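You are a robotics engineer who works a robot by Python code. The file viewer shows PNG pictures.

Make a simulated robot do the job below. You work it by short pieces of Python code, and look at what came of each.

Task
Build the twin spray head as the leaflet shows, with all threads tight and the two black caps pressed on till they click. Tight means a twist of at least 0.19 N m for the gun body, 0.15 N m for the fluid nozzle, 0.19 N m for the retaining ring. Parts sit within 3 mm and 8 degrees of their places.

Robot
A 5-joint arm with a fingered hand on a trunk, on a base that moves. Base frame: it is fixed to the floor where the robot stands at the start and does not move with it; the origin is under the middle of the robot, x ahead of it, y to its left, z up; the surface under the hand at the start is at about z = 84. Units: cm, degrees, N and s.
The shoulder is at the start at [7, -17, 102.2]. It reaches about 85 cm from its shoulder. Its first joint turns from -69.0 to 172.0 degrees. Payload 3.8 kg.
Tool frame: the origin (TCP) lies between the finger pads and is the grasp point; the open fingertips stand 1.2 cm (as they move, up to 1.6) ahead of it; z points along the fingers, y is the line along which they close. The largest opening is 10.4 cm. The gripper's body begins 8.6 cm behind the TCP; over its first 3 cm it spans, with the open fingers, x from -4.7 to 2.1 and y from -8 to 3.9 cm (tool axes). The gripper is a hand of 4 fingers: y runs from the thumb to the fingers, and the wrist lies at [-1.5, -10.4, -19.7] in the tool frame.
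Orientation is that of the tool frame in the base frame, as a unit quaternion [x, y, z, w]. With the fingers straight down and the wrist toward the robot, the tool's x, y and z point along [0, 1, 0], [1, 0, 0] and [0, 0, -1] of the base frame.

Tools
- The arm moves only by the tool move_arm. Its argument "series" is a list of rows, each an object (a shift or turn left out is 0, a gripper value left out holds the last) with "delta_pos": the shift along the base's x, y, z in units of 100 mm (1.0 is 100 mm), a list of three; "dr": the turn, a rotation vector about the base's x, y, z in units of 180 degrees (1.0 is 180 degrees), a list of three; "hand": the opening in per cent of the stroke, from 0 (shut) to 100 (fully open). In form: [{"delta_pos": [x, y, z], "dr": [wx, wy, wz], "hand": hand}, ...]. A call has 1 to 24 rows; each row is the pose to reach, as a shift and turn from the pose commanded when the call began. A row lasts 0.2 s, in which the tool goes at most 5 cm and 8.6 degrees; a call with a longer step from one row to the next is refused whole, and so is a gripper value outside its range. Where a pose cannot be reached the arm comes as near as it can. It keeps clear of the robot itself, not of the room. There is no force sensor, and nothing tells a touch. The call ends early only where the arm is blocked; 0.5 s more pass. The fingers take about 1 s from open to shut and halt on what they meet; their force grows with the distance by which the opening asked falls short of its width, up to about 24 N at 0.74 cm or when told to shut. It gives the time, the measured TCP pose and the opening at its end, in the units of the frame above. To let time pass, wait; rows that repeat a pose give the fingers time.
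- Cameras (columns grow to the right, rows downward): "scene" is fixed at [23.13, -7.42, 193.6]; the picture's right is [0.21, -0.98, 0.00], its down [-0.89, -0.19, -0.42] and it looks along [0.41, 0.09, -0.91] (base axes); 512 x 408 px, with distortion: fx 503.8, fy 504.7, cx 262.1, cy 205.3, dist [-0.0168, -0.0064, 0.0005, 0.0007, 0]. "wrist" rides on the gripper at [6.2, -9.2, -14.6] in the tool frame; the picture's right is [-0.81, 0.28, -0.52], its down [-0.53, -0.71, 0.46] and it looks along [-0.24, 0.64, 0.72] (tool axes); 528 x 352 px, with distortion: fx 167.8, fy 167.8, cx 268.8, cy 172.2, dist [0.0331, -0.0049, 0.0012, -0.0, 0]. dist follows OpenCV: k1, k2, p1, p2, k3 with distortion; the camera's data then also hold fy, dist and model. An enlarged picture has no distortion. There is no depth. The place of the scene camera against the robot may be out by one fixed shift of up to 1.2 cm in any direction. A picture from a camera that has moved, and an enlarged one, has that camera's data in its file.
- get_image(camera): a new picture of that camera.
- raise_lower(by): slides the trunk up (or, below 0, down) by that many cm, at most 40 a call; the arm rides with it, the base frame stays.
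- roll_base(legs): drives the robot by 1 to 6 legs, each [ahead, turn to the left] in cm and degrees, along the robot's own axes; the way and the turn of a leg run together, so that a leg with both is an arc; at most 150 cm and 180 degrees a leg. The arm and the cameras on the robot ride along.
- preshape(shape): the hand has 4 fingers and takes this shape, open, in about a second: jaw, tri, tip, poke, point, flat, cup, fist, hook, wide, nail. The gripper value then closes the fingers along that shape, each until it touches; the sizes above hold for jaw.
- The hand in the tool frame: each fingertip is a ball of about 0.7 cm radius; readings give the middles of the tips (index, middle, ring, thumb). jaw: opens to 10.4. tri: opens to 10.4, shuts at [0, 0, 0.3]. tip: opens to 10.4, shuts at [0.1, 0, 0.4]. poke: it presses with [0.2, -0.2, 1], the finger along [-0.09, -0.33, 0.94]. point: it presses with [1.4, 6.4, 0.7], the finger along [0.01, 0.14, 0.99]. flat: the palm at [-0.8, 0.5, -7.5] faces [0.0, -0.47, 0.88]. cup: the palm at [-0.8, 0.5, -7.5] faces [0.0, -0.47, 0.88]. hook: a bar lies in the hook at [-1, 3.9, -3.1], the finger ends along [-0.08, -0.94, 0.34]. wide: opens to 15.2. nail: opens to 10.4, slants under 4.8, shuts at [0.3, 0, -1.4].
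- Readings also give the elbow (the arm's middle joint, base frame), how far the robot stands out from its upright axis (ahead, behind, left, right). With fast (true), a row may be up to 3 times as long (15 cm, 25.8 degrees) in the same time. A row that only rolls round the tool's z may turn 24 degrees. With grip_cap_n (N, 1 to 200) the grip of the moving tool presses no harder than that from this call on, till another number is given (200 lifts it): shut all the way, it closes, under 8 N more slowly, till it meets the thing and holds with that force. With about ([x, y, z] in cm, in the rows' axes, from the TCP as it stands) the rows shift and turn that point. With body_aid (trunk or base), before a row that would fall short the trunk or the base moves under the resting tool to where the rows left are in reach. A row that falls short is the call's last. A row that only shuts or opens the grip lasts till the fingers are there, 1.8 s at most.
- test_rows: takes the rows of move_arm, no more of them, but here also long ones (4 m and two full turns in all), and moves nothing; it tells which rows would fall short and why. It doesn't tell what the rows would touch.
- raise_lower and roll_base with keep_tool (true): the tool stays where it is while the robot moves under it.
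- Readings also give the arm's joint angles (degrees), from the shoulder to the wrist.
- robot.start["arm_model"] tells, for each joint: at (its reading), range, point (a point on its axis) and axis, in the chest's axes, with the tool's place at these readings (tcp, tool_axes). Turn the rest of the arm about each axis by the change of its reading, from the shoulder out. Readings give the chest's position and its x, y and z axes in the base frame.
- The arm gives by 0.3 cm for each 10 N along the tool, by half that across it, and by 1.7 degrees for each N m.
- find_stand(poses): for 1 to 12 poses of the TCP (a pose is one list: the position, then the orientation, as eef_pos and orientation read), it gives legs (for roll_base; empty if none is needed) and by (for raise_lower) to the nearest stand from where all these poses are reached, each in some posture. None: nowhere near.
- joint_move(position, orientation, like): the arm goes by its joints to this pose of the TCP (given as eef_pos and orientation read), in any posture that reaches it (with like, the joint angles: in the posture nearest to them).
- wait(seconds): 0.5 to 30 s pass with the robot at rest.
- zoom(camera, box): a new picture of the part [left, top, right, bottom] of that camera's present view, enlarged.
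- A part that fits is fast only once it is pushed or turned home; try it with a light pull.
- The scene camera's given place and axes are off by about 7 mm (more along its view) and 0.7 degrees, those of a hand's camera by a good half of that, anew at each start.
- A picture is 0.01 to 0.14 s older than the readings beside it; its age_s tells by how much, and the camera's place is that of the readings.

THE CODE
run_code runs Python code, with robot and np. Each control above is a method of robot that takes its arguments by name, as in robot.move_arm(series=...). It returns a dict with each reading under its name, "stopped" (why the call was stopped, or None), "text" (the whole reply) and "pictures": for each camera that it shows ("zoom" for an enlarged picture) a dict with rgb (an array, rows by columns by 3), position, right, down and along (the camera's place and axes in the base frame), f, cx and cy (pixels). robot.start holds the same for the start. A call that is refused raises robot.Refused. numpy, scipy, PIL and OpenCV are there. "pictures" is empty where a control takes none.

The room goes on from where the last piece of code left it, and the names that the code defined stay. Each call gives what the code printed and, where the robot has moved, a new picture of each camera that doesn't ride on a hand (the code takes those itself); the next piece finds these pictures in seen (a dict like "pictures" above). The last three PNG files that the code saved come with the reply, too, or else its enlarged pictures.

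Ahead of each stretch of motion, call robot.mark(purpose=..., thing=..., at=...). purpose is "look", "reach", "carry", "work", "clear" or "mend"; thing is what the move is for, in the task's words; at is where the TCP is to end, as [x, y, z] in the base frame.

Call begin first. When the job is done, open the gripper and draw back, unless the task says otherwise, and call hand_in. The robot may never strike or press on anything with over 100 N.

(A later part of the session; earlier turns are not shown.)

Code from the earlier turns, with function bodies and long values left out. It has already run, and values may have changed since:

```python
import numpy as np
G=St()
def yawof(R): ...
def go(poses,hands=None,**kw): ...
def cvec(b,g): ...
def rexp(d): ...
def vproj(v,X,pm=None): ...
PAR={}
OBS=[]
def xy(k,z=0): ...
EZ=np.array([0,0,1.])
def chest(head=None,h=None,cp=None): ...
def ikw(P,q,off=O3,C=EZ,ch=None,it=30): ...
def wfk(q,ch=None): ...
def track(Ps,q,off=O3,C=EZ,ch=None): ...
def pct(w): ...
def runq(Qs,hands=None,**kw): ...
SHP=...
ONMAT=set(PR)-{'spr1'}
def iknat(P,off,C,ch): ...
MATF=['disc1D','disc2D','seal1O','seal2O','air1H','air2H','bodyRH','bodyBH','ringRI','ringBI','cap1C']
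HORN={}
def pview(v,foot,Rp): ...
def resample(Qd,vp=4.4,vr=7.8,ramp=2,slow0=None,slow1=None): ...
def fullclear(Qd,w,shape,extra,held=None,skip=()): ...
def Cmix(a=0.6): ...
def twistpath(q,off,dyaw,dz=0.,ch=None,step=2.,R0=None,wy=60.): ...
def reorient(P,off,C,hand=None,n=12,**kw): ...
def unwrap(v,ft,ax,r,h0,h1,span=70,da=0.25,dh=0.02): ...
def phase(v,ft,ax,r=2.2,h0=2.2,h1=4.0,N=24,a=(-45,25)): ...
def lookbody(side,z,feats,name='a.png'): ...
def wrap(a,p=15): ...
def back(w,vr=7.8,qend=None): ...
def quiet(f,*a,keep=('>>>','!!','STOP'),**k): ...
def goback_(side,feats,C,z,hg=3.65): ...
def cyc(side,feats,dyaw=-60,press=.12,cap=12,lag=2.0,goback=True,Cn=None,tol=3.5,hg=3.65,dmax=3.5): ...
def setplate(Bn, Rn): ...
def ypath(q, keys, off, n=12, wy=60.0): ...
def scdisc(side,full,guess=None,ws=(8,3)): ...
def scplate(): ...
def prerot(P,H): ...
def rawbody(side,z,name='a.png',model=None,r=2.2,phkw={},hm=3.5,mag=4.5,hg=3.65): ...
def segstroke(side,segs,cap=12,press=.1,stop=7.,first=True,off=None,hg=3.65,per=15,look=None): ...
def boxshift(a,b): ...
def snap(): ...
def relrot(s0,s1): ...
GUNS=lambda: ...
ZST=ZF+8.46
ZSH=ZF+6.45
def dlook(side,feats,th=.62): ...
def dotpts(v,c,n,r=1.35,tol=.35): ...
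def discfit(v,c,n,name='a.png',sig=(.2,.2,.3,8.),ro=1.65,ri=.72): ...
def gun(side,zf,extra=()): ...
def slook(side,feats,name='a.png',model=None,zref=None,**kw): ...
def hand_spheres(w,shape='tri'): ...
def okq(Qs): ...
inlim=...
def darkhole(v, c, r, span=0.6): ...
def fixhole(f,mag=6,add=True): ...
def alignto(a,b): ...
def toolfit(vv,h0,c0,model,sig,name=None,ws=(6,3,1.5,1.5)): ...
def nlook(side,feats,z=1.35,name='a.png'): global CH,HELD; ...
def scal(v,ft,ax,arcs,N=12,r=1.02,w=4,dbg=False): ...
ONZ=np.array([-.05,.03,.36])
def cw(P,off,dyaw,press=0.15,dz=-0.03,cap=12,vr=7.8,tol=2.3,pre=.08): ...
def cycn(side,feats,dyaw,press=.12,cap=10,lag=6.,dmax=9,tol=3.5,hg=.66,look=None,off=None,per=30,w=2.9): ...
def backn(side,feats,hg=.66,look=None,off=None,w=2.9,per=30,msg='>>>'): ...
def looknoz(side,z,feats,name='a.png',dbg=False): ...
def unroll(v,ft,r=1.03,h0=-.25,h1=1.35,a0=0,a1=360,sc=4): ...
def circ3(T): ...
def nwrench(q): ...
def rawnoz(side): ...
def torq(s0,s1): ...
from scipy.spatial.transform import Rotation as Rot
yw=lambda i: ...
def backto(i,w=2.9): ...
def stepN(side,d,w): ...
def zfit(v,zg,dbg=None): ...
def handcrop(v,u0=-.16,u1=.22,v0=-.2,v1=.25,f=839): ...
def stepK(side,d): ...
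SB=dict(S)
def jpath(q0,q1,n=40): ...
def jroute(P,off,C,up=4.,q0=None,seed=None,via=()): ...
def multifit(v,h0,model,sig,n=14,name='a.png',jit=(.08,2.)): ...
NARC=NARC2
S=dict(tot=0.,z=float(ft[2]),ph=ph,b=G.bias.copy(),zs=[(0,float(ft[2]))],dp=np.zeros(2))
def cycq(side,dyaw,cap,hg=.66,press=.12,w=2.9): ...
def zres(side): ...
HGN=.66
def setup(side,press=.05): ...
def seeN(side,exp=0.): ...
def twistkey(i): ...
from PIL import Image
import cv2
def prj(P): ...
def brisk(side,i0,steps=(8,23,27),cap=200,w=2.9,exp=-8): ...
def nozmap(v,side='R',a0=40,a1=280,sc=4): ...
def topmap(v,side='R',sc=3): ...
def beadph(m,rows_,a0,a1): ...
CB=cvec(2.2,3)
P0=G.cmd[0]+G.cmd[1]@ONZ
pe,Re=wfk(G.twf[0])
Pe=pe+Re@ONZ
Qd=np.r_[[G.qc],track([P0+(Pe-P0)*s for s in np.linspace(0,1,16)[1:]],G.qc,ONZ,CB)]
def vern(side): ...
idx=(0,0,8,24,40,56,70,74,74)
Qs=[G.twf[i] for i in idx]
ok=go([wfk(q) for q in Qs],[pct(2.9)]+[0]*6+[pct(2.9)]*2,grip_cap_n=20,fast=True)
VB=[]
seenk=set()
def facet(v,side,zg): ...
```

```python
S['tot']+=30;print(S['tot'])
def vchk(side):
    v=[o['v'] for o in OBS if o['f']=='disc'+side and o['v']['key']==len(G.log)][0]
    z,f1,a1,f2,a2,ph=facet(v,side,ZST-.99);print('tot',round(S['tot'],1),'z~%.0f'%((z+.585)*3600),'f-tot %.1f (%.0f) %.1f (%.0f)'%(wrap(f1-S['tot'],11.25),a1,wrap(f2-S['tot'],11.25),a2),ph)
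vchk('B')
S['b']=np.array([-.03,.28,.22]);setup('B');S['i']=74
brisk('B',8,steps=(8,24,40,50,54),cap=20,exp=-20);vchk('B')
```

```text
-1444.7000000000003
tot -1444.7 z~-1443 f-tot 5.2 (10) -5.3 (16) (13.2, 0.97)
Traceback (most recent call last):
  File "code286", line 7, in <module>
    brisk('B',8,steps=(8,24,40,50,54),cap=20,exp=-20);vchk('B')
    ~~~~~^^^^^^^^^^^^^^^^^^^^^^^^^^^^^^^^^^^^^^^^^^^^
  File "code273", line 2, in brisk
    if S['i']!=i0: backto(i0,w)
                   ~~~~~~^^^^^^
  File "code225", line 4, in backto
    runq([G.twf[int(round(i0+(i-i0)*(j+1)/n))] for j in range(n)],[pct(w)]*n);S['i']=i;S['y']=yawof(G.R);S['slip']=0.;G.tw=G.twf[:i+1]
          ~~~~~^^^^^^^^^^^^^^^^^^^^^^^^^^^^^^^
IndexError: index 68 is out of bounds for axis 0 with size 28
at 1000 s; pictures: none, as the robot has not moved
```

```python
def setup(side,press=.05,seed=None,i=0):
    q1,e=ikw(xy(side,S['z']+HGN)-S['b']-[0,0,press],G.qc if seed is None else seed,ONZ,S['C'])
    G.twf,G.twres=twistpath(q1,ONZ,-80,-.03,step=1.);G.tw0=q1.copy();S['i']=i
setup('B',seed=G.tw[0],i=74);print(len(G.twf),(G.twf[74]-G.qc).round(1))
assert len(G.twf)==81
brisk('B',8,steps=(8,24,40,50,54),cap=20,exp=-20);vchk('B')
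```

```text
81 [ 0.5  0.1 -0.7 -0.   0.4]
True 1005.6 3.15 [ 0.1 -0.1  0.4 -0.7  0.2]
   foot [-0.06   0.006 -1.055] [26.9, 26.9] rt 2.79 bias [-0.28  0.08  0.29]
  d -17.2 tot -1461.9 [ 0.04 -0.24  0.4 ] [ 0.86  3.05  0.52 -0.95  2.16  0.47  0.01 -2.29  0.27] op 3.15 lag -0.33 -0.35 z (-0.994, -12)
tot -1461.9 z~-1474 f-tot 5.2 (19) -5.0 (11) (25.9, 0.91)
at 1006 s; pictures: scene, a.png, c.png
```

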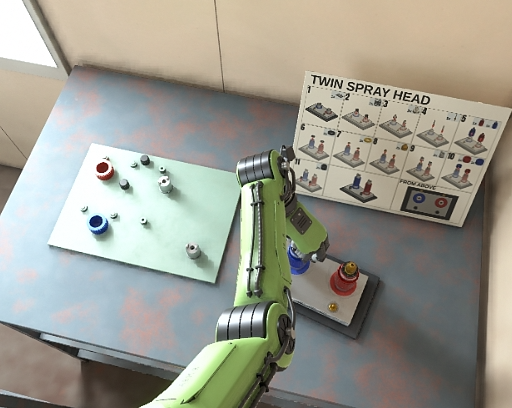

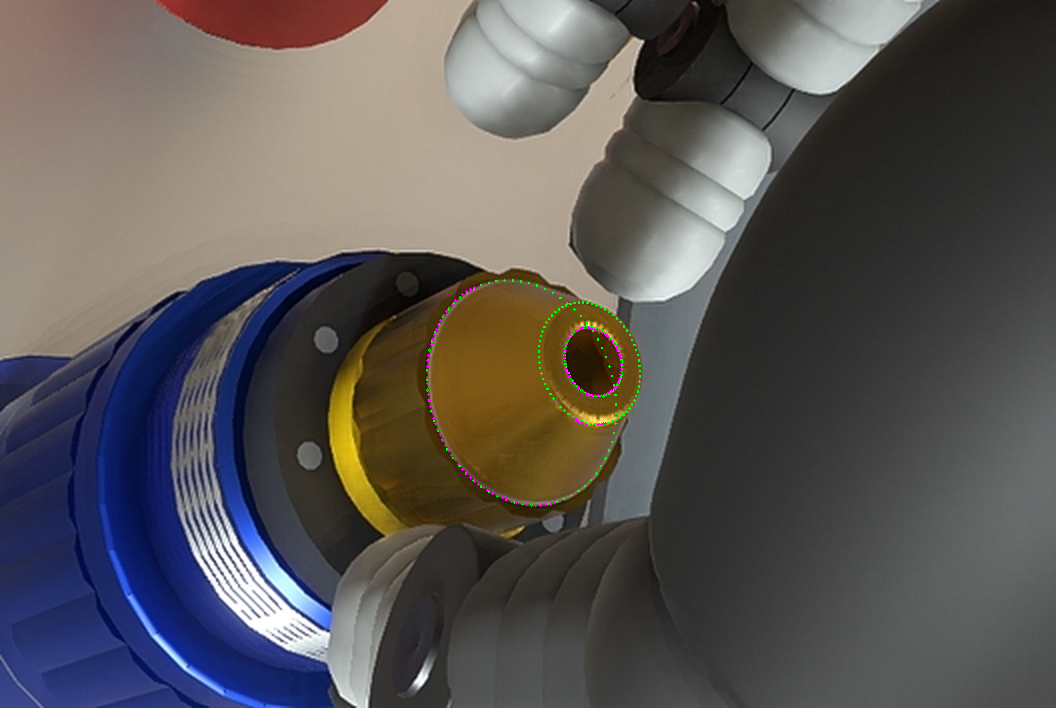

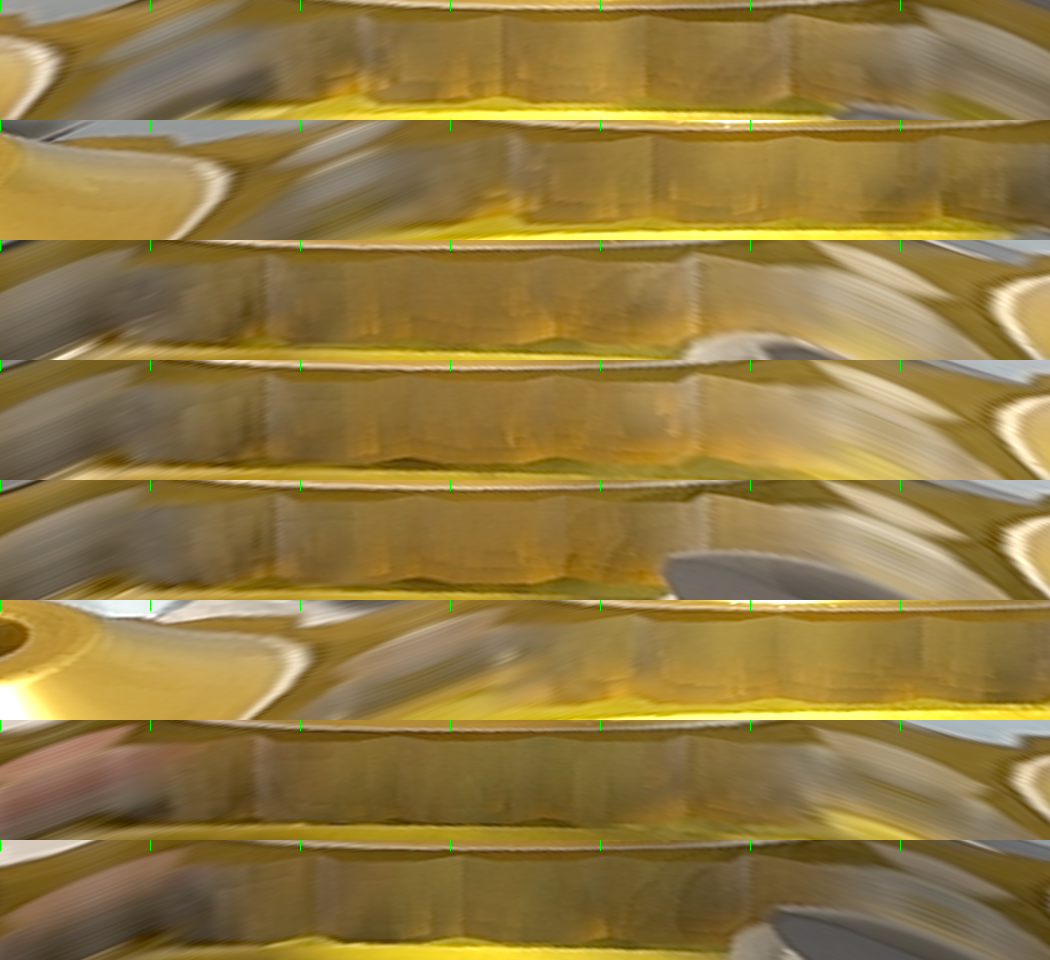

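```python
brisk('B',8,steps=(8,24,40,50,54),cap=20,exp=-10);vchk('B')
```

```text
True 1011.1 2.91 [ 0.1  0.   0.2 -0.5 -0.2]
   foot [-0.05  -0.029 -1.026] [23.8, 23.9] rt 2.32 bias [-0.06  0.15  0.27]
  d -3.0 tot -1464.9 [-0.09 -0.12  0.34] [ 0.93  2.09  0.42 -0.95  2.16  0.47 -0.05 -2.31  0.31] op 2.91 lag -0.10 -0.09 z (-0.988, 15)
tot -1464.9 z~-1450 f-tot 4.4 (14) -4.1 (12) (23.9, 0.97)
at 1011 s; pictures: scene, a.png, c.png
```

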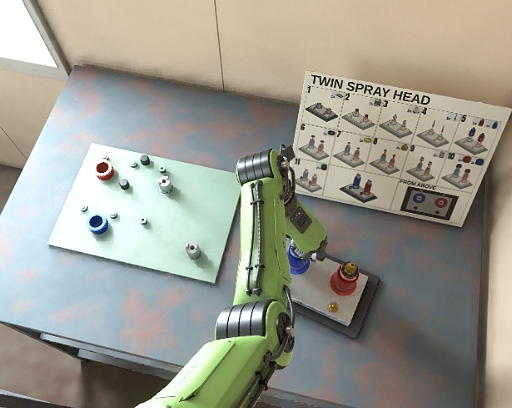

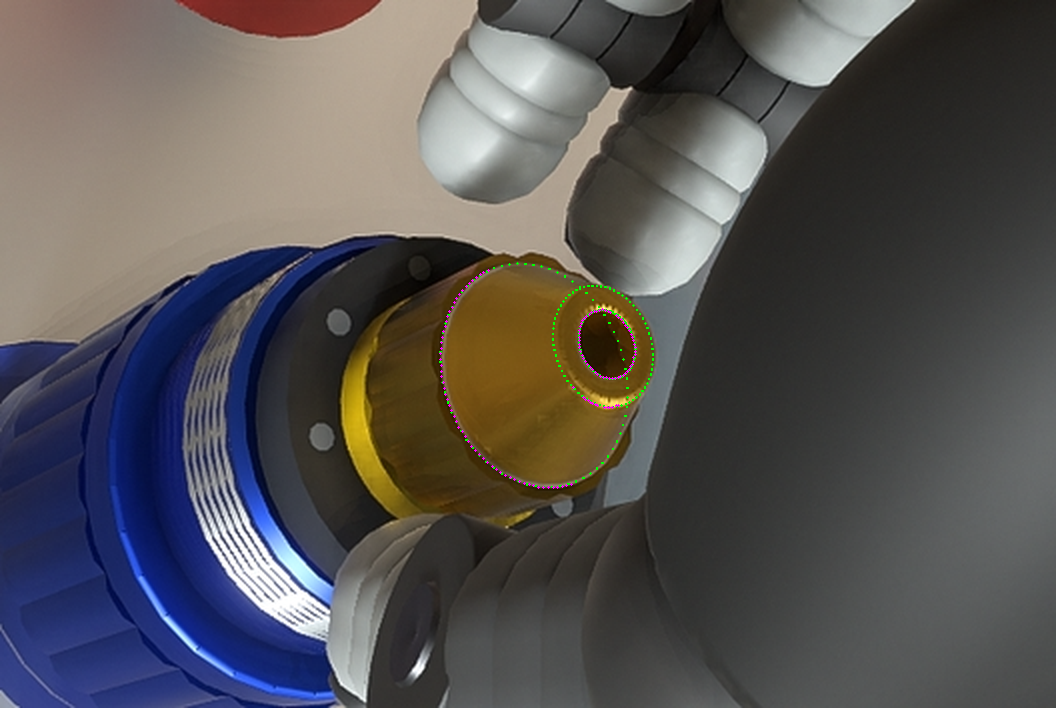

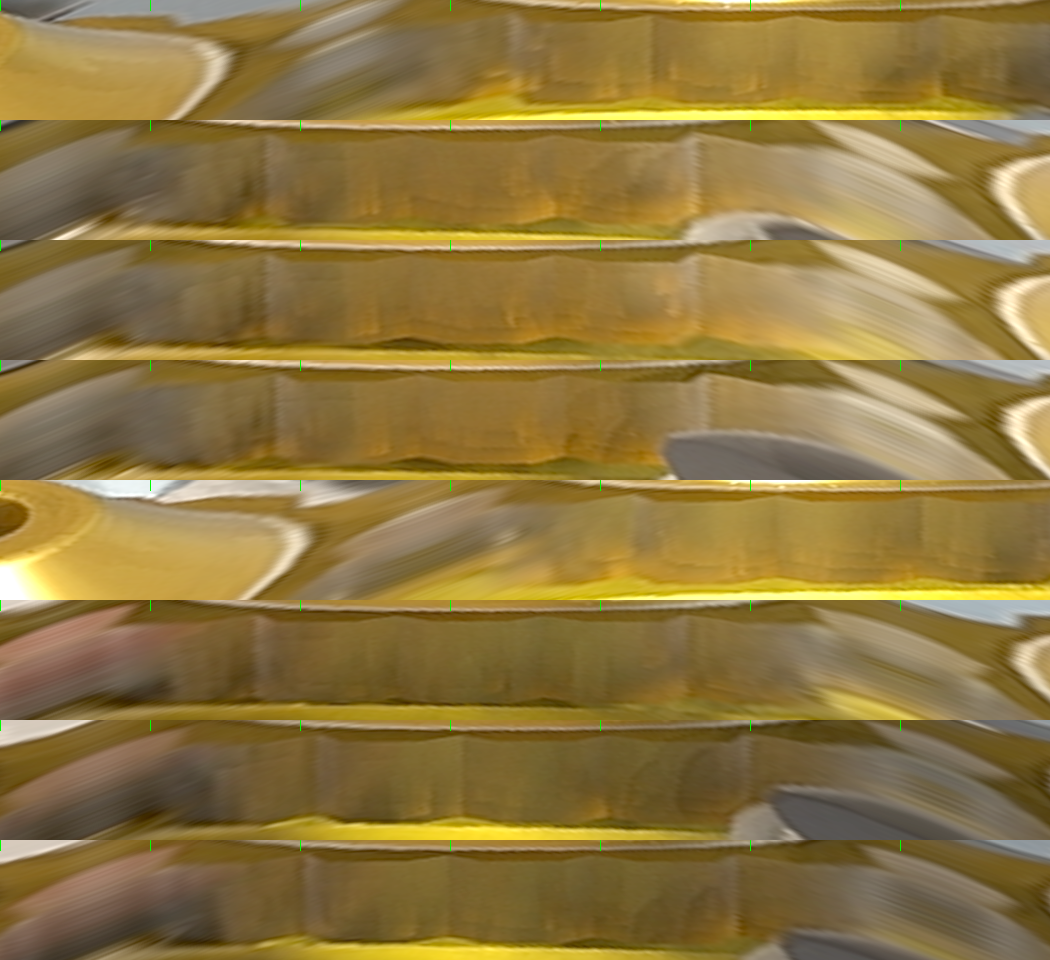

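```python
for i,L in enumerate(G.log):
    if L.get('shape')!='tri': continue
    p=np.array(L['eef_pos']);side='B' if np.linalg.norm(p[:2]-xy('B')[:2])<2.5 else 'R' if np.linalg.norm(p[:2]-xy('R')[:2])<2.5 else None
    if side and p[2]<96 and L['opening']<5.0:
        T=np.array(L['fingertips'])[[0,1,3]]
        print(i+1,L['time_s'],side,'z',p[2],'yaw %.0f'%yawof(Rot.from_quat(L['orientation']).as_matrix()),'op',L['opening'],T.ravel())
```

```text
9 26.8 B z 94.24 yaw -23 op 2.03 [ 0.9   1.82  0.36 -0.81  1.64  0.36 -0.01 -1.83  0.23]
10 28.2 B z 92.14 yaw -21 op 2.1 [ 0.97  1.71  0.39 -0.8   1.51  0.33 -0.1  -1.81  0.33]
11 28.8 B z 91.88 yaw -21 op 2.13 [ 0.88  1.86  0.34 -0.8   1.51  0.33  0.01 -1.83  0.35]
12 30.2 B z 91.87 yaw -21 op 4.07 [ 0.88  2.72  0.42 -0.91  2.61  0.29 -0.08 -2.73  0.28]
17 39.4 R z 93.47 yaw -34 op 2.09 [ 0.82  1.71  0.36 -0.92  1.43  0.36  0.04 -1.87  0.33]
18 40.8 R z 92.1 yaw -31 op 2.03 [ 0.86  1.62  0.37 -0.92  1.43  0.36  0.04 -1.87  0.33]
19 42.1 R z 92.03 yaw -31 op 3.52 [ 0.94  2.56  0.44 -0.86  2.48  0.33 -0.09 -2.52  0.27]
23 51.6 B z 94.02 yaw -24 op 0.46 [ 0.89  0.96  0.35 -0.89  1.02  0.41  0.12 -0.88  0.32]
24 52.9 B z 93.3 yaw -18 op 0.46 [ 0.89  0.96  0.35 -0.89  1.02  0.41  0.12 -0.88  0.32]
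25 54.4 B z 92.18 yaw -18 op 0.4 [ 0.78  0.9   0.4  -0.89  1.02  0.41  0.03 -0.94  0.26]
26 55.7 B z 92.19 yaw -18 op 2.35 [ 0.83  1.88  0.43 -0.93  1.88  0.45  0.05 -2.03  0.32]
31 66.1 R z 93.93 yaw -60 op 0.36 [ 0.91  0.97  0.43 -0.8   1.01  0.35  0.09 -0.97  0.28]
32 67.2 R z 93.31 yaw -55 op 0.36 [ 0.91  0.97  0.43 -0.8   1.01  0.35  0.09 -0.97  0.28]
33 68.4 R z 91.99 yaw -53 op 0.36 [ 0.91  0.97  0.43 -0.84  0.89  0.41  0.09 -0.97  0.28]
34 69.6 R z 92.01 yaw -53 op 2.11 [ 0.9   1.78  0.39 -0.85  1.83  0.38 -0.04 -1.9   0.33]
70 151.3 B z 95.24 yaw -41 op 3.61 [ 0.91  2.49  0.41 -0.86  2.33  0.36  0.08 -2.73  0.28]
71 152.9 B z 94.2 yaw -38 op 3.62 [ 0.91  2.49  0.41 -0.86  2.33  0.36  0.08 -2.73  0.28]
72 153.7 B z 94.25 yaw -37 op 3.7 [ 0.91  2.49  0.41 -0.92  2.44  0.4   0.08 -2.73  0.28]
73 154.4 B z 94.2 yaw -38 op 4.01 [ 0.86  2.73  0.33 -0.9   2.65  0.38  0.03 -3.04  0.29]
76 160.1 B z 94.03 yaw -116 op 3.65 [ 0.9   2.46  0.38 -0.94  2.43  0.34 -0.1  -2.7   0.36]
78 166.7 B z 93.97 yaw -107 op 3.58 [ 0.9   2.44  0.46 -0.93  2.24  0.35  0.02 -2.91  0.29]
80 173.4 B z 94.13 yaw -112 op 3.63 [ 1.04  2.41  0.37 -0.98  2.38  0.4  -0.01 -2.87  0.25]
82 180.4 B z 93.99 yaw -112 op 3.6 [ 0.92  2.4   0.43 -0.87  2.27  0.35 -0.15 -2.91  0.34]
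84 187.2 B z 94.09 yaw -111 op 3.59 [ 0.94  2.28  0.44 -0.97  2.18  0.38  0.08 -2.85  0.28]
86 194.0 B z 94.11 yaw -111 op 3.76 [ 0.92  2.34  0.33 -0.93  2.3   0.33  0.04 -2.9   0.32]
88 201.0 B z 94.21 yaw -111 op 3.56 [ 0.94  2.29  0.33 -0.91  2.18  0.42 -0.13 -2.84  0.29]
90 207.7 B z 94.05 yaw -111 op 3.75 [ 0.99  2.54  0.43 -0.88  2.38  0.35  0.09 -2.89  0.28]
92 214.4 B z 93.93 yaw -111 op 3.61 [ 0.91  2.35  0.46 -0.94  2.43  0.43 -0.09 -2.78  0.28]
94 221.0 B z 93.97 yaw -112 op 3.55 [ 1.    2.41  0.43 -0.92  2.41  0.43 -0.12 -2.84  0.24]
96 227.6 B z 93.81 yaw -112 op 3.68 [ 0.92  2.31  0.36 -0.89  2.3   0.32 -0.07 -2.73  0.39]
98 234.5 B z 93.85 yaw -112 op 3.66 [ 0.91  2.47  0.44 -0.9   2.37  0.39 -0.07 -2.86  0.31]
100 241.7 B z 93.78 yaw -112 op 3.63 [ 0.92  2.43  0.43 -0.82  2.37  0.4  -0.03 -2.78  0.31]
102 248.2 B z 93.86 yaw -107 op 3.55 [ 0.82  2.43  0.4  -0.94  2.33  0.39 -0.15 -2.85  0.23]
104 255.1 B z 93.7 yaw -120 op 3.5 [ 0.94  2.51  0.41 -0.99  2.41  0.55 -0.01 -2.69  0.33]
106 262.6 B z 93.79 yaw -132 op 3.58 [ 0.88  2.29  0.46 -0.9   2.37  0.41 -0.1  -2.71  0.29]
108 270.1 B z 93.72 yaw -119 op 3.62 [ 0.92  2.32  0.46 -0.91  2.31  0.39 -0.02 -2.89  0.24]
110 278.1 B z 93.69 yaw -133 op 3.7 [ 0.95  2.51  0.42 -0.98  2.34  0.42  0.04 -2.73  0.19]
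112 286.3 B z 93.48 yaw -133 op 3.73 [ 0.89  2.5   0.39 -0.93  2.39  0.44 -0.13 -2.8   0.2 ]
114 294.2 B z 93.62 yaw -133 op 3.55 [ 0.95  2.4   0.45 -0.91  2.4   0.39 -0.13 -2.73  0.2 ]
116 301.9 B z 93.68 yaw -133 op 3.67 [ 0.84  2.38  0.4  -0.79  2.51  0.43  0.02 -2.78  0.36]
118 310.1 B z 93.67 yaw -133 op 3.64 [ 0.98  2.52  0.4  -0.87  2.3   0.43 -0.04 -2.77  0.18]
120 318.3 B z 93.64 yaw -133 op 3.02 [ 0.82  2.19  0.38 -0.93  1.61  0.07 -0.12 -2.18  0.16]
128 338.9 R z 95.41 yaw -56 op 3.59 [ 0.84  2.28  0.37 -0.82  2.41  0.37 -0.01 -2.9   0.32]
129 340.4 R z 94.47 yaw -53 op 3.58 [ 0.84  2.28  0.37 -0.87  2.29  0.38  0.04 -2.83  0.26]
132 347.3 R z 94.15 yaw -123 op 3.57 [ 0.86  2.36  0.25 -0.9   2.36  0.25 -0.16 -2.97  0.3 ]
134 354.3 R z 94.08 yaw -139 op 3.66 [ 0.91  2.44  0.39 -0.79  2.21  0.33 -0.12 -2.78  0.33]
136 361.3 R z 94.02 yaw -139 op 3.48 [ 0.89  2.31  0.4  -0.93  2.32  0.48  0.04 -2.94  0.3 ]
138 368.5 R z 93.92 yaw -139 op 3.62 [ 0.96  2.44  0.4  -0.93  2.3   0.48 -0.1  -2.9   0.31]
140 376.1 R z 94.09 yaw -139 op 3.79 [ 0.91  2.53  0.38 -0.96  2.35  0.25 -0.04 -2.85  0.31]
142 383.5 R z 93.93 yaw -139 op 3.64 [ 0.92  2.5   0.36 -0.86  2.4   0.36 -0.14 -2.86  0.32]
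144 391.1 R z 93.99 yaw -138 op 3.36 [ 0.88  2.31  0.37 -0.78  2.31  0.44 -0.05 -2.96  0.24]
146 398.3 R z 93.93 yaw -138 op 3.55 [ 0.79  2.22  0.42 -0.94  2.29  0.35 -0.11 -2.91  0.3 ]
148 406.1 R z 93.84 yaw -139 op 3.5 [ 0.93  2.41  0.36 -0.83  2.4   0.34 -0.17 -2.83  0.36]
150 413.9 R z 93.98 yaw -139 op 3.64 [ 0.84  2.38  0.38 -0.77  2.41  0.4   0.02 -2.81  0.32]
152 421.2 R z 93.77 yaw -139 op 3.51 [ 0.82  2.22  0.37 -0.89  2.3   0.45 -0.17 -2.83  0.32]
154 429.4 R z 93.82 yaw -139 op 3.52 [ 1.    2.28  0.41 -0.88  2.4   0.39  0.04 -2.81  0.35]
156 437.0 R z 93.77 yaw -139 op 3.66 [ 0.88  2.4   0.37 -0.88  2.34  0.39 -0.15 -2.81  0.37]
158 444.0 R z 93.76 yaw -134 op 3.59 [ 0.84  2.44  0.4  -0.87  2.38  0.34 -0.11 -2.81  0.28]
160 451.4 R z 93.64 yaw -135 op 3.67 [ 0.86  2.33  0.48 -0.84  2.34  0.3  -0.08 -2.82  0.27]
162 458.4 R z 93.73 yaw -134 op 3.6 [ 0.89  2.44  0.39 -0.84  2.44  0.32 -0.07 -2.79  0.24]
164 465.6 R z 93.79 yaw -135 op 3.51 [ 0.92  2.18  0.43 -0.97  2.26  0.43 -0.05 -2.88  0.32]
166 472.6 R z 93.63 yaw -134 op 3.64 [ 0.97  2.27  0.31 -0.87  2.26  0.38 -0.09 -2.91  0.29]
168 479.4 R z 93.59 yaw -134 op 3.52 [ 0.88  2.41  0.41 -1.03  2.36  0.4  -0.02 -2.79  0.24]
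170 486.5 R z 93.5 yaw -133 op 3.64 [ 0.86  2.52  0.48 -0.84  2.41  0.37 -0.08 -2.78  0.26]
172 493.7 R z 93.66 yaw -133 op 3.59 [ 0.89  2.44  0.4  -0.92  2.25  0.29 -0.08 -2.88  0.37]
174 499.8 R z 93.61 yaw -86 op 3.55 [ 0.87  2.28  0.38 -0.95  2.35  0.38 -0.13 -2.87  0.23]
175 500.6 R z 93.6 yaw -96 op 3.56 [ 0.87  2.28  0.38 -0.88  2.4   0.4  -0.16 -2.95  0.28]
176 501.4 R z 93.49 yaw -104 op 3.55 [ 0.87  2.28  0.38 -0.87  2.35  0.46 -0.16 -2.95  0.28]
177 502.1 R z 93.47 yaw -114 op 3.57 [ 0.87  2.28  0.38 -0.87  2.35  0.46 -0.16 -2.95  0.28]
178 502.8 R z 93.47 yaw -122 op 3.48 [ 0.87  2.28  0.38 -0.87  2.35  0.46 -0.23 -2.76  0.26]
183 511.2 B z 93.62 yaw -77 op 3.68 [ 0.9   2.34  0.41 -0.92  2.28  0.27 -0.34 -2.89  0.31]
184 512.1 B z 93.66 yaw -82 op 3.43 [ 1.01  2.3   0.4  -0.96  2.28  0.31 -0.46 -2.81  0.32]
at 1011 s; pictures: none, as the robot has not moved
```

```python
for i,L in enumerate(G.log):
    if L.get('shape')!='tri' or L['time_s']<720: continue
    p=np.array(L['eef_pos']);side='B' if np.linalg.norm(p[:2]-xy('B')[:2])<2.5 else 'R' if np.linalg.norm(p[:2]-xy('R')[:2])<2.5 else None
    if side and 96<p[2]<99.5 and L['opening']<2.2:
        T=np.array(L['fingertips'])[[0,1,3]]
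        print(i+1,L['time_s'],side,'z',p[2],'yaw %.0f'%yawof(Rot.from_quat(L['orientation']).as_matrix()),'op',L['opening'],T.ravel(),'rt %.2f'%circ3(T)[1])
```

```text
269 723.6 B z 98.23 yaw -132 op 1.07 [ 0.85  1.29  0.37 -0.96  1.36  0.4  -0.06 -1.46  0.29] rt 1.54
271 731.4 B z 98.17 yaw -134 op 1.32 [ 0.94  1.19  0.44 -0.94  1.32  0.38 -0.07 -1.5   0.33] rt 1.54
273 739.4 B z 98.09 yaw -134 op 1.37 [ 0.93  1.15  0.34 -0.88  1.51  0.44  0.02 -1.37  0.29] rt 1.53
275 747.5 B z 98.19 yaw -134 op 1.36 [ 0.95  1.24  0.39 -0.91  1.33  0.39  0.03 -1.54  0.34] rt 1.57
277 755.5 B z 98.11 yaw -134 op 1.3 [ 0.88  1.17  0.4  -0.96  1.3   0.35 -0.01 -1.5   0.18] rt 1.53
279 761.6 B z 98.05 yaw -75 op 1.46 [ 0.81  1.08  0.3  -1.    1.23  0.28 -0.04 -1.44  0.24] rt 1.46
280 762.7 B z 98.05 yaw -87 op 1.41 [ 0.81  1.08  0.3  -1.    1.23  0.28 -0.04 -1.44  0.24] rt 1.46
281 763.9 B z 98.03 yaw -98 op 1.38 [ 0.9   1.    0.33 -0.77  1.32  0.23 -0.04 -1.44  0.24] rt 1.45
282 764.8 B z 98.01 yaw -109 op 1.33 [ 0.88  0.87  0.33 -0.92  1.38  0.32  0.01 -1.14  0.13] rt 1.35
283 765.6 B z 98.05 yaw -120 op 0.67 [ 0.91  0.68  0.31 -0.83  1.1   0.31 -0.24 -1.16  0.17] rt 1.23
286 771.9 B z 98.23 yaw -68 op 1.24 [ 0.91  1.11  0.23 -0.94  1.39  0.27 -0.12 -1.36  0.15] rt 1.48
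287 773.0 B z 98.31 yaw -80 op 0.99 [ 0.82  0.78  0.32 -0.79  1.21  0.41 -0.15 -1.12  0.19] rt 1.24
289 775.8 B z 98.36 yaw -80 op 0.9 [ 0.86  0.7   0.35 -0.94  0.94  0.27 -0.12 -1.18  0.21] rt 1.21
290 776.9 B z 98.66 yaw -92 op 0.63 [ 0.93  0.34  0.18 -0.87  1.57  0.57 -0.08 -0.37 -0.05] rt 1.12
293 781.5 B z 98.28 yaw -66 op 1.36 [ 0.84  1.38  0.38 -1.04  1.28  0.36  0.02 -1.54  0.26] rt 1.59
294 782.3 B z 98.36 yaw -74 op 1.06 [ 0.9   1.05  0.25 -0.79  1.    0.29 -0.08 -1.06  0.23] rt 1.22
296 785.0 B z 98.27 yaw -74 op 1.64 [ 0.79  1.23  0.37 -0.91  1.39  0.17  0.09 -1.09  0.06] rt 1.36
298 788.9 B z 98.3 yaw -52 op 1.14 [ 0.81  0.65  0.3  -1.01  1.49  0.39  0.35 -0.85  0.12] rt 1.37
301 793.9 B z 98.49 yaw -93 op 1.4 [ 0.86  1.09  0.26 -0.94  1.43  0.37  0.06 -1.21  0.19] rt 1.43
304 798.0 B z 98.29 yaw -65 op 1.32 [ 0.84  1.08  0.24 -0.8   1.22  0.38 -0.12 -1.29  0.14] rt 1.36
305 798.7 B z 98.28 yaw -71 op 1.06 [ 0.8   1.04  0.26 -0.91  1.16  0.36  0.   -1.2   0.17] rt 1.31
306 799.6 B z 98.13 yaw -79 op 1.05 [ 0.87  0.85  0.31 -0.91  1.16  0.36 -0.15 -1.11  0.1 ] rt 1.26
307 800.3 B z 98.16 yaw -87 op 1.02 [ 0.87  0.85  0.31 -0.88  1.14  0.43 -0.04 -1.27  0.1 ] rt 1.31
308 801.2 B z 98.13 yaw -95 op 0.84 [ 0.92  1.05  0.36 -0.82  0.87  0.28 -0.21 -1.33  0.22] rt 1.34
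309 801.7 B z 98.13 yaw -95 op 0.91 [ 0.89  0.98  0.28 -0.82  0.87  0.28 -0.21 -1.33  0.22] rt 1.31
310 802.2 B z 98.13 yaw -95 op 0.91 [ 0.89  0.98  0.28 -0.82  0.87  0.28 -0.21 -1.33  0.22] rt 1.31
320 821.6 R z 99.39 yaw -68 op 1.33 [ 0.86  1.14  0.41 -0.86  1.31  0.41  0.01 -1.59  0.3 ] rt 1.55
321 822.9 R z 98.88 yaw -68 op 1.35 [ 0.83  1.15  0.44 -1.    1.31  0.43  0.01 -1.59  0.3 ] rt 1.57
324 829.7 R z 98.59 yaw -149 op 1.25 [ 0.9   1.22  0.43 -0.9   1.27  0.45 -0.12 -1.49  0.28] rt 1.52
326 836.9 R z 98.5 yaw -148 op 1.27 [ 0.74  1.25  0.39 -0.89  1.3   0.41 -0.03 -1.49  0.29] rt 1.50
328 844.4 R z 98.5 yaw -136 op 1.32 [ 0.87  1.23  0.45 -0.94  1.22  0.35 -0.14 -1.35  0.28] rt 1.45
330 851.8 R z 98.39 yaw -147 op 1.06 [ 0.85  0.93  0.23 -1.02  1.34  0.4  -0.02 -1.28  0.17] rt 1.42
332 859.0 R z 98.47 yaw -133 op 1.28 [ 0.92  1.2   0.37 -0.82  1.32  0.35  0.02 -1.44  0.16] rt 1.49
334 866.2 R z 98.52 yaw -148 op 1.44 [ 0.9   1.29  0.33 -0.83  1.48  0.45 -0.08 -1.52  0.22] rt 1.59
336 873.0 R z 98.61 yaw -134 op 1.47 [ 0.96  1.04  0.37 -0.89  1.29  0.24 -0.05 -1.62  0.22] rt 1.55
338 880.0 R z 98.46 yaw -148 op 1.55 [ 0.93  1.29  0.31 -0.94  1.31  0.41 -0.01 -1.4   0.24] rt 1.51
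340 887.8 R z 98.29 yaw -148 op 1.3 [ 0.9   1.21  0.42 -0.94  1.34  0.38 -0.13 -1.56  0.33] rt 1.57
342 894.8 R z 98.31 yaw -148 op 1.23 [ 0.95  1.1   0.4  -0.92  1.37  0.36 -0.05 -1.42  0.34] rt 1.50
344 902.4 R z 98.21 yaw -148 op 0.97 [ 0.92  1.21  0.45 -0.9   1.32  0.34 -0.1  -1.48  0.34] rt 1.53
346 909.5 R z 98.32 yaw -147 op 1.18 [ 0.77  1.2   0.35 -0.94  1.28  0.44  0.07 -1.47  0.31] rt 1.50
348 917.2 R z 98.18 yaw -147 op 1.53 [ 0.83  1.24  0.29 -0.88  1.29  0.45 -0.01 -1.52  0.19] rt 1.52
350 924.8 R z 98.21 yaw -147 op 1.45 [ 0.89  1.24  0.39 -0.92  1.45  0.35 -0.06 -1.5   0.22] rt 1.57
352 932.3 R z 98.14 yaw -148 op 1.04 [ 0.87  1.3   0.47 -0.88  1.43  0.37 -0.03 -1.53  0.28] rt 1.58
354 939.3 R z 98.15 yaw -147 op 1.2 [ 0.94  1.2   0.39 -0.87  1.43  0.45 -0.14 -1.44  0.36] rt 1.53
356 946.6 R z 98.02 yaw -148 op 1.31 [ 0.88  1.37  0.41 -0.91  1.37  0.43 -0.05 -1.44  0.28] rt 1.55
358 954.0 R z 98.19 yaw -147 op 1.24 [ 0.92  1.24  0.33 -0.86  1.32  0.41 -0.1  -1.51  0.27] rt 1.54
360 961.9 R z 98.03 yaw -148 op 1.34 [ 0.77  1.22  0.43 -0.91  1.34  0.37 -0.17 -1.46  0.31] rt 1.50
362 968.9 R z 98.13 yaw -129 op 1.37 [ 0.89  1.08  0.38 -0.87  1.21  0.45  0.02 -1.61  0.3 ] rt 1.52
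364 975.1 R z 98.28 yaw -142 op 0.7 [ 0.87  0.98  0.44 -0.94  0.61  0.15  0.74  0.66 -0.54] rt 1.01
367 981.2 R z 98.25 yaw -90 op 1.44 [ 0.82  1.11  0.38 -0.97  1.45  0.42  0.11 -1.51  0.29] rt 1.58
368 981.9 R z 98.22 yaw -96 op 1.31 [ 0.92  1.06  0.4  -0.9   1.26  0.24 -0.08 -1.65  0.27] rt 1.56
369 982.6 R z 98.22 yaw -102 op 1.14 [ 0.95  0.85  0.36 -0.98  1.07  0.32  0.12 -1.19  0.14] rt 1.31
372 987.9 R z 98.52 yaw -129 op 1.68 [ 1.13  1.59  0.38 -0.93  1.7   0.45 -0.22 -0.77 -0.03] rt 1.44
at 1011 s; pictures: none, as the robot has not moved
```

```python
SB=dict(S)
z=robot.zoom(camera='scene',box=[380,140,480,225])['pictures']['zoom']['rgb'];Image.fromarray(z).resize((1024,816),Image.LANCZOS).save('a.png')
z=robot.zoom(camera='scene',box=[150,160,235,270])['pictures']['zoom']['rgb'];Image.fromarray(z).resize((z.shape[1]*2,z.shape[0]*2),Image.LANCZOS).save('b.png')
print(G.pax,HORN,ONMAT,MATF,SHP.get('air'),SHP.keys())
```

```text
-103.90100282423673 {'air1': np.float64(-89.75695072631707), 'air2': np.float64(-47.47320752035177)} {'pegA', 'ringB', 'pegD', 'air2', 'pegC', 'air1', 'cap2', 'pegB', 'ringR', 'cap1'} ['air1H', 'air2H', 'bodyRH', 'bodyBH', 'ringRI', 'ringBI', 'cap1C'] [(1.75, 0.4), (1.45, 3.3)] dict_keys(['spr', 'pis', 'ndl', 'bod', 'dis', 'sea', 'noz', 'air', 'rin', 'cap', 'peg'])
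at 1011 s; pictures: a.png, b.png
```

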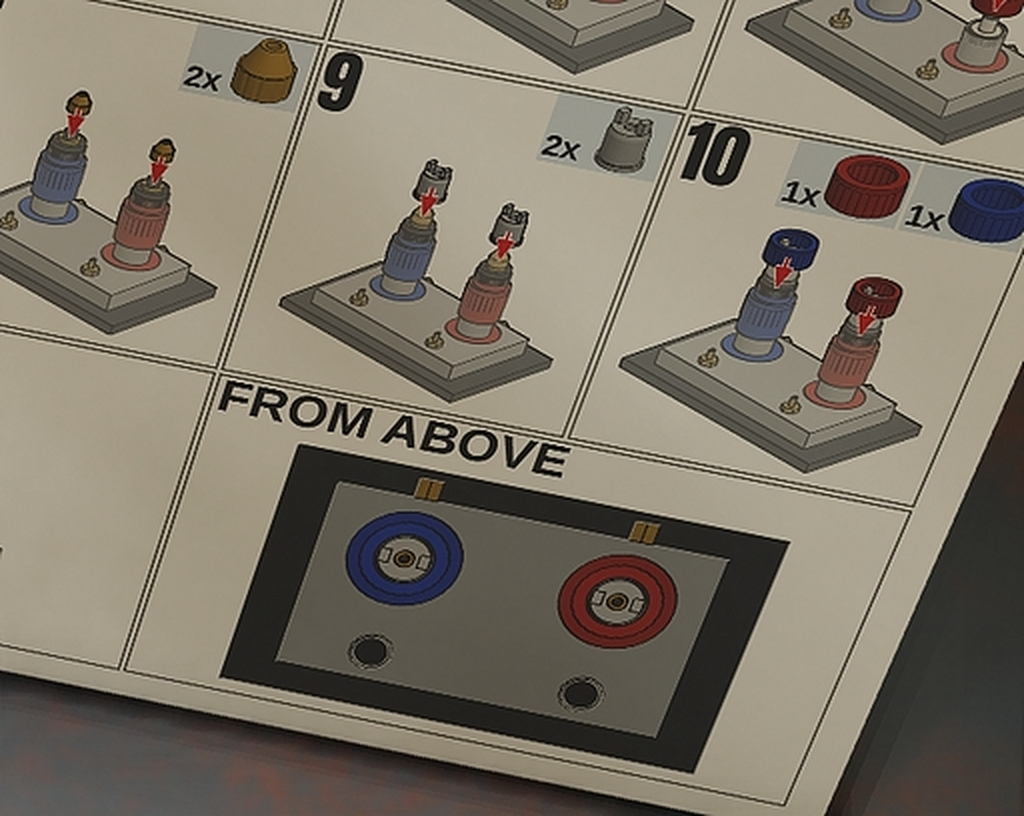

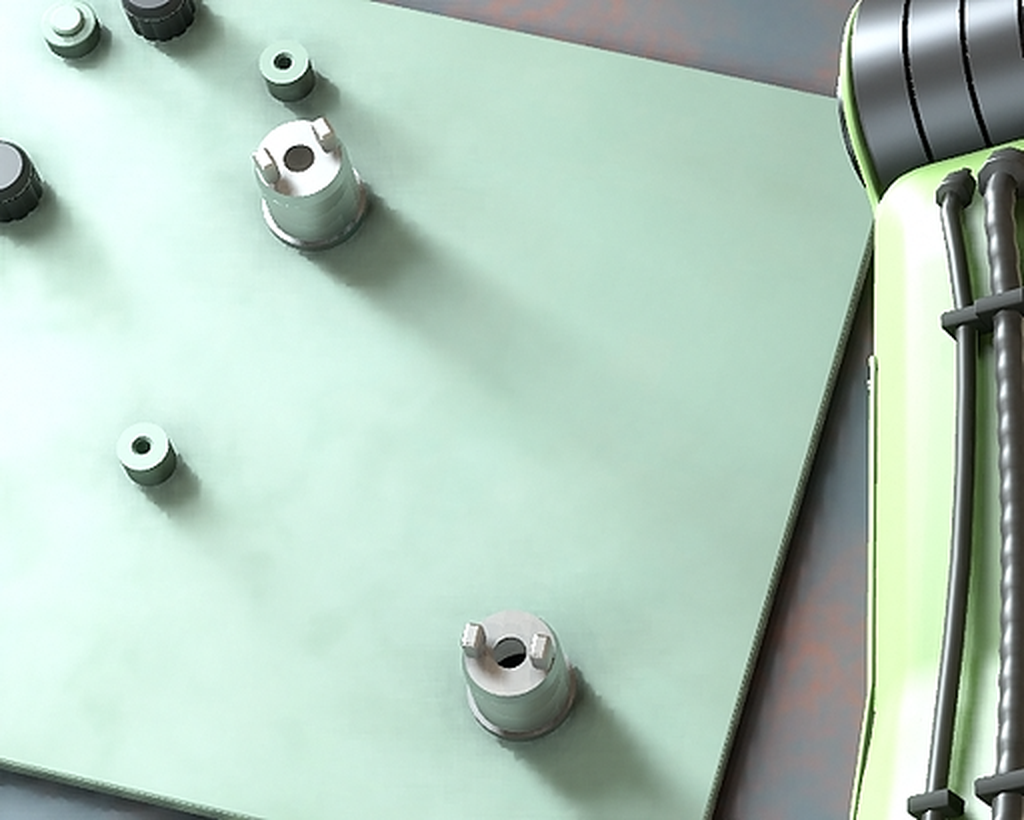

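```python
OA=np.array([0,-.03,.36]);HGA=2.0;ZD=ZSH+.65
def yawat(P,H,h,C=EZ,off=OA,up=(4.,)):
    ch=chest(H,h);q=iknat(P,off,C,ch)
    if q is None: return None
    for u in up:
        q2,e=ikw(P+[0,0,u],q,off,C,ch)
        if e>.01 or not inlim(q2,2) or q2[2]<14: return None
    return yawof(wfk(q,ch)[1])
PTS={'air1':xy('air1',PAR['zmat']+HGA),'air2':xy('air2',PAR['zmat']+HGA),'B':xy('B',ZD+HGA),'R':xy('R',ZD+HGA)}
Hs=[0,5,10,15,19,24,28,34,40,50,60,70,80]
print('H      ',' '.join('%5d'%H for H in Hs))
for h in (148.3,142,136,130):
    for k,P in PTS.items():
        ys=[yawat(P,H,h) for H in Hs];print('%3d %4s'%(h,k),' '.join('    -' if y is None else '%5.0f'%y for y in ys))
```

```text
H           0     5    10    15    19    24    28    34    40    50    60    70    80
148 air1     -    19    17    16    14    13    12    10     9     7    10   -16   -11
148 air2     -     -     -     -     -     -     -     -     -     -    -3   -21     -
148    B   -12   -16   -20   -25   -30   -39   -50     -     -     -     -     -     -
148    R   -30   -35   -42   -51   -64     -     -     -     -     -     -     -     -
142 air1     -     -    18    16    14    12    10     7     4    -3     -     4     -
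142 air2     -     -     -     -     -     -     -    14     9     0   -15   -56     -
142    B   -13   -18   -24   -30   -37   -51     -     -     -     -     -     -     -
142    R   -33   -40   -49   -63     -     -     -     -     -     -     -     -     -
136 air1     -     -    19    16    13    10     7     3    -3   -22     -     -     -
136 air2     -     -     -     -    21    19    16    12     6    -6   -29   -81     -
136    B   -14   -20   -27   -35   -44     -     -     -     -     -     -     -     -
136    R   -36   -44   -55     -     -     -     -     -     -     -     -     -     -
130 air1     -     -    20    16    13     8     5    -2   -11     -     -     -     -
130 air2     -     -    26    24    22    18    15    10     4   -11   -42   -98     -
130    B   -15   -22   -29     -     -     -     -     -     -     -     -     -     -
130    R   -39   -48     -     -     -     -     -     -     -     -     -     -     -
at 1011 s; pictures: none, as the robot has not moved
```

```python
import itertools,time
t0=time.time();TAB={}
for b,g in itertools.product((-8,-4,0,4,8),(-12,-6,0,6,12)):
    C=cvec(b,g)
    for k,Hs in (('air1',range(10,81,6)),('air2',range(40,81,4)),('B',range(0,33,4)),('R',range(0,22,3))):
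        TAB[b,g,k]=[(H,y) for H in Hs for y in [yawat(PTS[k],H,148.35,C)] if y is not None]
print(time.time()-t0)
for b,g in itertools.product((-8,-4,0,4,8),(-12,-6,0,6,12)):
    print(b,g,' | '.join(k+' '+' '.join('%d:%.0f'%t for t in TAB[b,g,k]) for k in('air1','B')))
```

```text
3.7267062664031982
-8 -12 air1 10:3 16:3 22:3 28:4 34:5 40:7 46:11 52:17 58:25 64:37 70:47 76:56 | B 0:-22 4:-23 8:-24 12:-25 16:-26 20:-27 24:-28 28:-28 32:-27
-8 -6 air1 10:9 16:9 22:9 28:10 34:11 40:12 46:15 52:21 58:29 64:41 70:53 76:-49 | B 0:-16 4:-17 8:-19 12:-20 16:-21 20:-23 24:-24 28:-26 32:-29
-8 0 air1 10:16 16:15 22:16 28:16 34:17 40:18 46:21 52:26 58:35 64:47 70:59 76:-41 | B 0:-10 4:-11 8:-12 12:-14 16:-15 20:-17 24:-19 28:-21 32:-25
-8 6 air1 10:22 16:22 22:22 28:23 34:23 40:25 46:28 52:33 58:41 64:54 70:66 76:-35 | B 0:-3 4:-4 8:-6 12:-7 16:-8 20:-10 24:-12 28:-14 32:-17
-8 12 air1 10:28 16:28 22:29 28:29 34:30 40:32 46:35 52:41 58:49 64:62 70:74 76:-32 | B 0:4 4:3 8:1 12:0 16:-1 20:-2 24:-3 28:-5 32:-6
-4 -12 air1 10:1 16:1 22:0 28:0 34:1 40:2 46:4 52:8 58:15 64:28 70:40 76:-49 | B 0:-25 4:-27 8:-29 12:-31 16:-33 20:-35 24:-39 28:-43 32:-52
-4 -6 air1 10:9 16:8 22:7 28:7 34:7 40:7 46:9 52:12 58:19 64:31 70:46 76:-37 | B 0:-18 4:-20 8:-22 12:-25 16:-27 20:-30 24:-34 28:-40 32:-52
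-4 0 air1 10:16 16:15 22:15 28:14 34:14 40:14 46:15 52:18 58:24 64:37 70:-42 76:-27 | B 0:-11 4:-13 8:-15 12:-18 16:-20 20:-24 24:-28 28:-34 32:-47
-4 6 air1 10:24 16:23 22:22 28:22 34:21 40:22 46:23 52:26 58:32 64:45 70:-36 76:-21 | B 0:-3 4:-5 8:-7 12:-10 16:-12 20:-15 24:-19 28:-26 32:-37
-4 12 air1 10:31 16:30 22:30 28:29 34:30 40:30 46:32 52:35 58:42 64:55 70:-34 76:-17 | B 0:5 4:3 8:1 12:-1 16:-3 20:-6 24:-10 28:-14 32:-23
0 -12 air1 10:-0 16:-2 22:-3 28:-4 34:-5 40:-5 46:-5 52:-3 58:2 64:14 70:-48 76:-37 | B 0:-29 4:-31 8:-34 12:-37 16:-40 20:-44 24:-50 28:-59
0 -6 air1 10:8 16:7 22:5 28:4 34:2 40:1 46:0 52:1 58:3 64:13 70:-30 76:-23 | B 0:-21 4:-24 8:-27 12:-30 16:-34 20:-39 24:-46 28:-57
0 0 air1 10:17 16:15 22:14 28:12 34:10 40:9 46:8 52:7 58:8 70:-17 76:-11 | B 0:-12 4:-15 8:-18 12:-22 16:-26 20:-31 24:-38 28:-50
0 6 air1 10:26 16:24 22:22 28:21 34:19 40:18 46:17 52:17 58:18 70:-10 76:-4 | B 0:-3 4:-6 8:-9 12:-12 16:-16 20:-21 24:-28 28:-39
0 12 air1 10:34 16:32 22:31 28:30 34:29 40:28 46:28 52:28 58:31 64:-40 70:-11 76:-1 | B 0:6 4:3 8:1 12:-3 16:-6 20:-10 24:-16 28:-25 32:-43
4 -12 air1 10:-2 16:-4 22:-6 28:-9 34:-11 40:-13 46:-15 52:-17 70:-22 76:-24 | B 0:-32 4:-36 8:-39 12:-44 16:-49 20:-55 24:-64 28:-80
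4 -6 air1 10:8 16:5 22:2 28:-0 34:-3 40:-6 46:-10 52:-14 76:-5 | B 0:-24 4:-27 8:-31 12:-36 16:-42 20:-49 24:-60
4 0 air1 10:18 16:15 22:12 28:9 34:6 40:3 46:-1 52:-7 76:11 | B 0:-14 4:-17 8:-22 12:-27 16:-33 20:-40 24:-52
4 6 air1 10:28 16:25 22:23 28:20 34:17 40:14 46:10 52:5 76:19 | B 0:-3 4:-7 8:-11 12:-16 16:-21 20:-29 24:-39
4 12 air1 10:38 16:35 22:33 28:30 34:28 40:25 46:23 52:20 76:20 | B 0:7 4:4 8:0 12:-4 16:-9 20:-15 24:-24 28:-39
8 -12 air1 10:-4 16:-8 22:-11 28:-14 34:-18 40:-22 46:-27 52:-36 | B 0:-37 4:-41 8:-46 12:-52 16:-59 20:-68 24:-82
8 -6 air1 10:7 16:3 22:-1 28:-5 34:-10 40:-15 46:-23 | B 0:-27 4:-32 8:-37 12:-44 16:-52 20:-63
8 0 air1 10:19 16:15 22:11 28:6 34:1 40:-5 46:-14 | B 0:-15 4:-20 8:-26 12:-33 16:-41 20:-53
8 6 air1 10:31 16:27 22:23 28:19 34:14 40:8 46:0 | B 0:-3 4:-8 8:-13 12:-19 16:-27 20:-38 24:-58
8 12 air1 10:42 16:38 22:35 28:31 34:27 40:23 46:17 52:7 | B 0:9 4:5 8:0 12:-5 16:-12 20:-21 24:-35
at 1011 s; pictures: none, as the robot has not moved
```

```python
def info(k,H,C=EZ,h=148.35,ups=(0,2,4,8,16),P=None,off=OA):
    ch=chest(H,h);P=PTS[k] if P is None else P;q=iknat(P,off,C,ch);s='%s H%.0f '%(k,H)
    if q is None: print(s,'none');return
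    for u in ups:
        q,e=ikw(P+[0,0,u],q,off,C,ch);s+=' | +%d yaw %.0f %s%s'%(u,yawof(wfk(q,ch)[1]),q.round(0),'' if e<.01 and inlim(q,2) else ' X')
    print(s)
for H in (46,52,70,76): 
    for b in (0,4,6): print(b,end=' ');info('air1',H,cvec(b,0),ups=(0,4,16))
for H in (8,12,20):
    for b in (0,4,6): print(b,end=' ');info('B',H,cvec(b,0),ups=(0,4))
for H in (56,60,64):
    for b in (-3,0,3): print(b,end=' ');info('air2',H,cvec(b,0),ups=(0,4,16))
for H in (15,17.5):
    for b in (-3,0,3): print(b,end=' ');info('R',H,cvec(b,0),ups=(0,4))
```

```text
0 air1 H46  | +0 yaw 8 [ -9.  27.  79. -43.  49.] | +4 yaw 3 [-11.  30.  89. -53.  55.] | +16 yaw -20 [ -7.  36. 110. -90.  75.]
4 air1 H46  | +0 yaw -1 [ -6.  27.  79. -51.  55.] | +4 yaw -7 [ -7.  29.  88. -63.  62.] | +16 yaw -38 [  -1.   33.  105. -102.   85.]
6 air1 H46  | +0 yaw -7 [ -4.  26.  78. -56.  59.] | +4 yaw -14 [ -5.  28.  87. -67.  67.] | +16 yaw -57 [   5.   31.  100. -111.   99.]
0 air1 H52  | +0 yaw 7 [-15.  33.  81. -42.  60.] | +4 yaw 0 [-18.  36.  91. -54.  69.] | +16 yaw -68 [   3.   34.   99. -118.  113.] X
4 air1 H52  | +0 yaw -7 [-11.  31.  80. -54.  70.] | +4 yaw -20 [-11.  33.  89. -70.  81.] | +16 yaw -56 [  -1.   35.  105. -116.  105.] X
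6 air1 H52  | +0 yaw -18 [ -9.  30.  79. -61.  77.] | +4 yaw -41 [ -5.  31.  85. -82.  96.] | +16 yaw -44 [  -4.   36.  110. -113.   96.] X
0 air1 H70  | +0 yaw -17 [-31.  42.  83. -56. 108.] | +4 yaw -0 [-43.  52.  92. -48. 107.] | +16 yaw 1 [-76.  94. 116. -57. 160.] X
4 air1 H70  none
6 air1 H70  none
0 air1 H76  | +0 yaw -11 [-40.  45.  83. -50. 115.] | +4 yaw -4 [-51.  54.  92. -49. 121.] | +16 yaw -6 [-88.  97. 115. -56. 179.] X
4 air1 H76  | +0 yaw 11 [-45.  49.  80. -30. 102.] | +4 yaw 9 [-55.  58.  89. -36. 115.] | +16 yaw -5 [-85.  95. 114. -52. 175.] X
6 air1 H76  none
0 B H8  | +0 yaw -18 [ 13.  16.  86. -65.  27.] | +4 yaw -20 [ 14.  17.  92. -74.  29.]
4 B H8  | +0 yaw -22 [ 16.  16.  83. -70.  29.] | +4 yaw -24 [ 17.  17.  90. -78.  31.]
6 B H8  | +0 yaw -24 [ 17.  16.  82. -72.  31.] | +4 yaw -26 [ 18.  17.  88. -80.  32.]
0 B H12  | +0 yaw -22 [ 10.  21.  88. -67.  36.] | +4 yaw -24 [ 11.  22.  94. -76.  38.]
4 B H12  | +0 yaw -27 [ 13.  20.  86. -72.  39.] | +4 yaw -30 [ 14.  22.  92. -81.  41.]
6 B H12  | +0 yaw -29 [ 14.  20.  84. -75.  40.] | +4 yaw -32 [ 16.  21.  90. -83.  43.]
0 B H20  | +0 yaw -31 [  4.  30.  91. -72.  55.] | +4 yaw -36 [  5.  31.  97. -82.  59.]
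4 B H20  | +0 yaw -40 [  7.  29.  88. -79.  61.] | +4 yaw -46 [  9.  30.  94. -89.  65.]
6 B H20  | +0 yaw -46 [ 10.  28.  86. -83.  65.] | +4 yaw -53 [ 12.  29.  92. -93.  69.]
-3 air2 H56  | +0 yaw 6 [ 23.  29.  31. -26.  45.] | +4 yaw 2 [ 16.  32.  50. -41.  52.] | +16 yaw -16 [ 15.  38.  76. -75.  67.]
0 air2 H56  | +0 yaw 2 [ 27.  29.  27. -29.  47.] | +4 yaw -4 [ 19.  31.  47. -46.  55.] | +16 yaw -23 [ 18.  37.  72. -80.  70.]
3 air2 H56  | +0 yaw -2 [ 33.  29.  17. -28.  47.] | +4 yaw -10 [ 23.  31.  43. -49.  58.] | +16 yaw -31 [ 23.  36.  67. -84.  75.]
-3 air2 H60  | +0 yaw 3 [ 18.  33.  35. -29.  53.] | +4 yaw -3 [ 12.  35.  52. -44.  61.] | +16 yaw -27 [ 14.  40.  73. -82.  79.]
0 air2 H60  | +0 yaw -2 [ 22.  32.  30. -33.  55.] | +4 yaw -10 [ 16.  35.  48. -50.  65.] | +16 yaw -37 [ 19.  39.  68. -87.  84.]
3 air2 H60  | +0 yaw -8 [ 27.  32.  23. -34.  57.] | +4 yaw -19 [ 20.  34.  43. -54.  69.] | +16 yaw -50 [ 25.  38.  60. -92.  92.]
-3 air2 H64  | +0 yaw -0 [ 13.  36.  37. -32.  62.] | +4 yaw -9 [  9.  38.  52. -48.  71.] | +16 yaw -45 [ 17.  42.  66. -91.  93.]
0 air2 H64  | +0 yaw -8 [ 18.  35.  32. -36.  65.] | +4 yaw -19 [ 14.  37.  47. -55.  76.] | +16 yaw -61 [ 25.  41.  55. -96. 102.]
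3 air2 H64  | +0 yaw -15 [ 24.  35.  24. -38.  68.] | +4 yaw -31 [ 20.  36.  40. -59.  82.] | +16 yaw -81 [ 37.  39.  38. -98. 115.]
-3 R H15  | +0 yaw -43 [  1.  35.  89. -70.  64.] | +4 yaw -50 [  3.  37.  95. -81.  68.]
0 R H15  | +0 yaw -51 [  5.  34.  87. -76.  68.] | +4 yaw -58 [  7.  35.  92. -87.  72.]
3 R H15  | +0 yaw -61 [  8.  33.  83. -82.  73.] | +4 yaw -69 [ 11.  34.  88. -94.  79.]
-3 R H18  | +0 yaw -48 [ -1.  37.  89. -73.  71.] | +4 yaw -57 [  2.  39.  94. -86.  76.]
0 R H18  | +0 yaw -58 [  4.  36.  86. -80.  76.] | +4 yaw -68 [  7.  37.  90. -93.  82.]
3 R H18  | +0 yaw -71 [  9.  34.  81. -88.  84.] | +4 yaw -84 [  13.   35.   84. -101.   92.]
at 1011 s; pictures: none, as the robot has not moved
```

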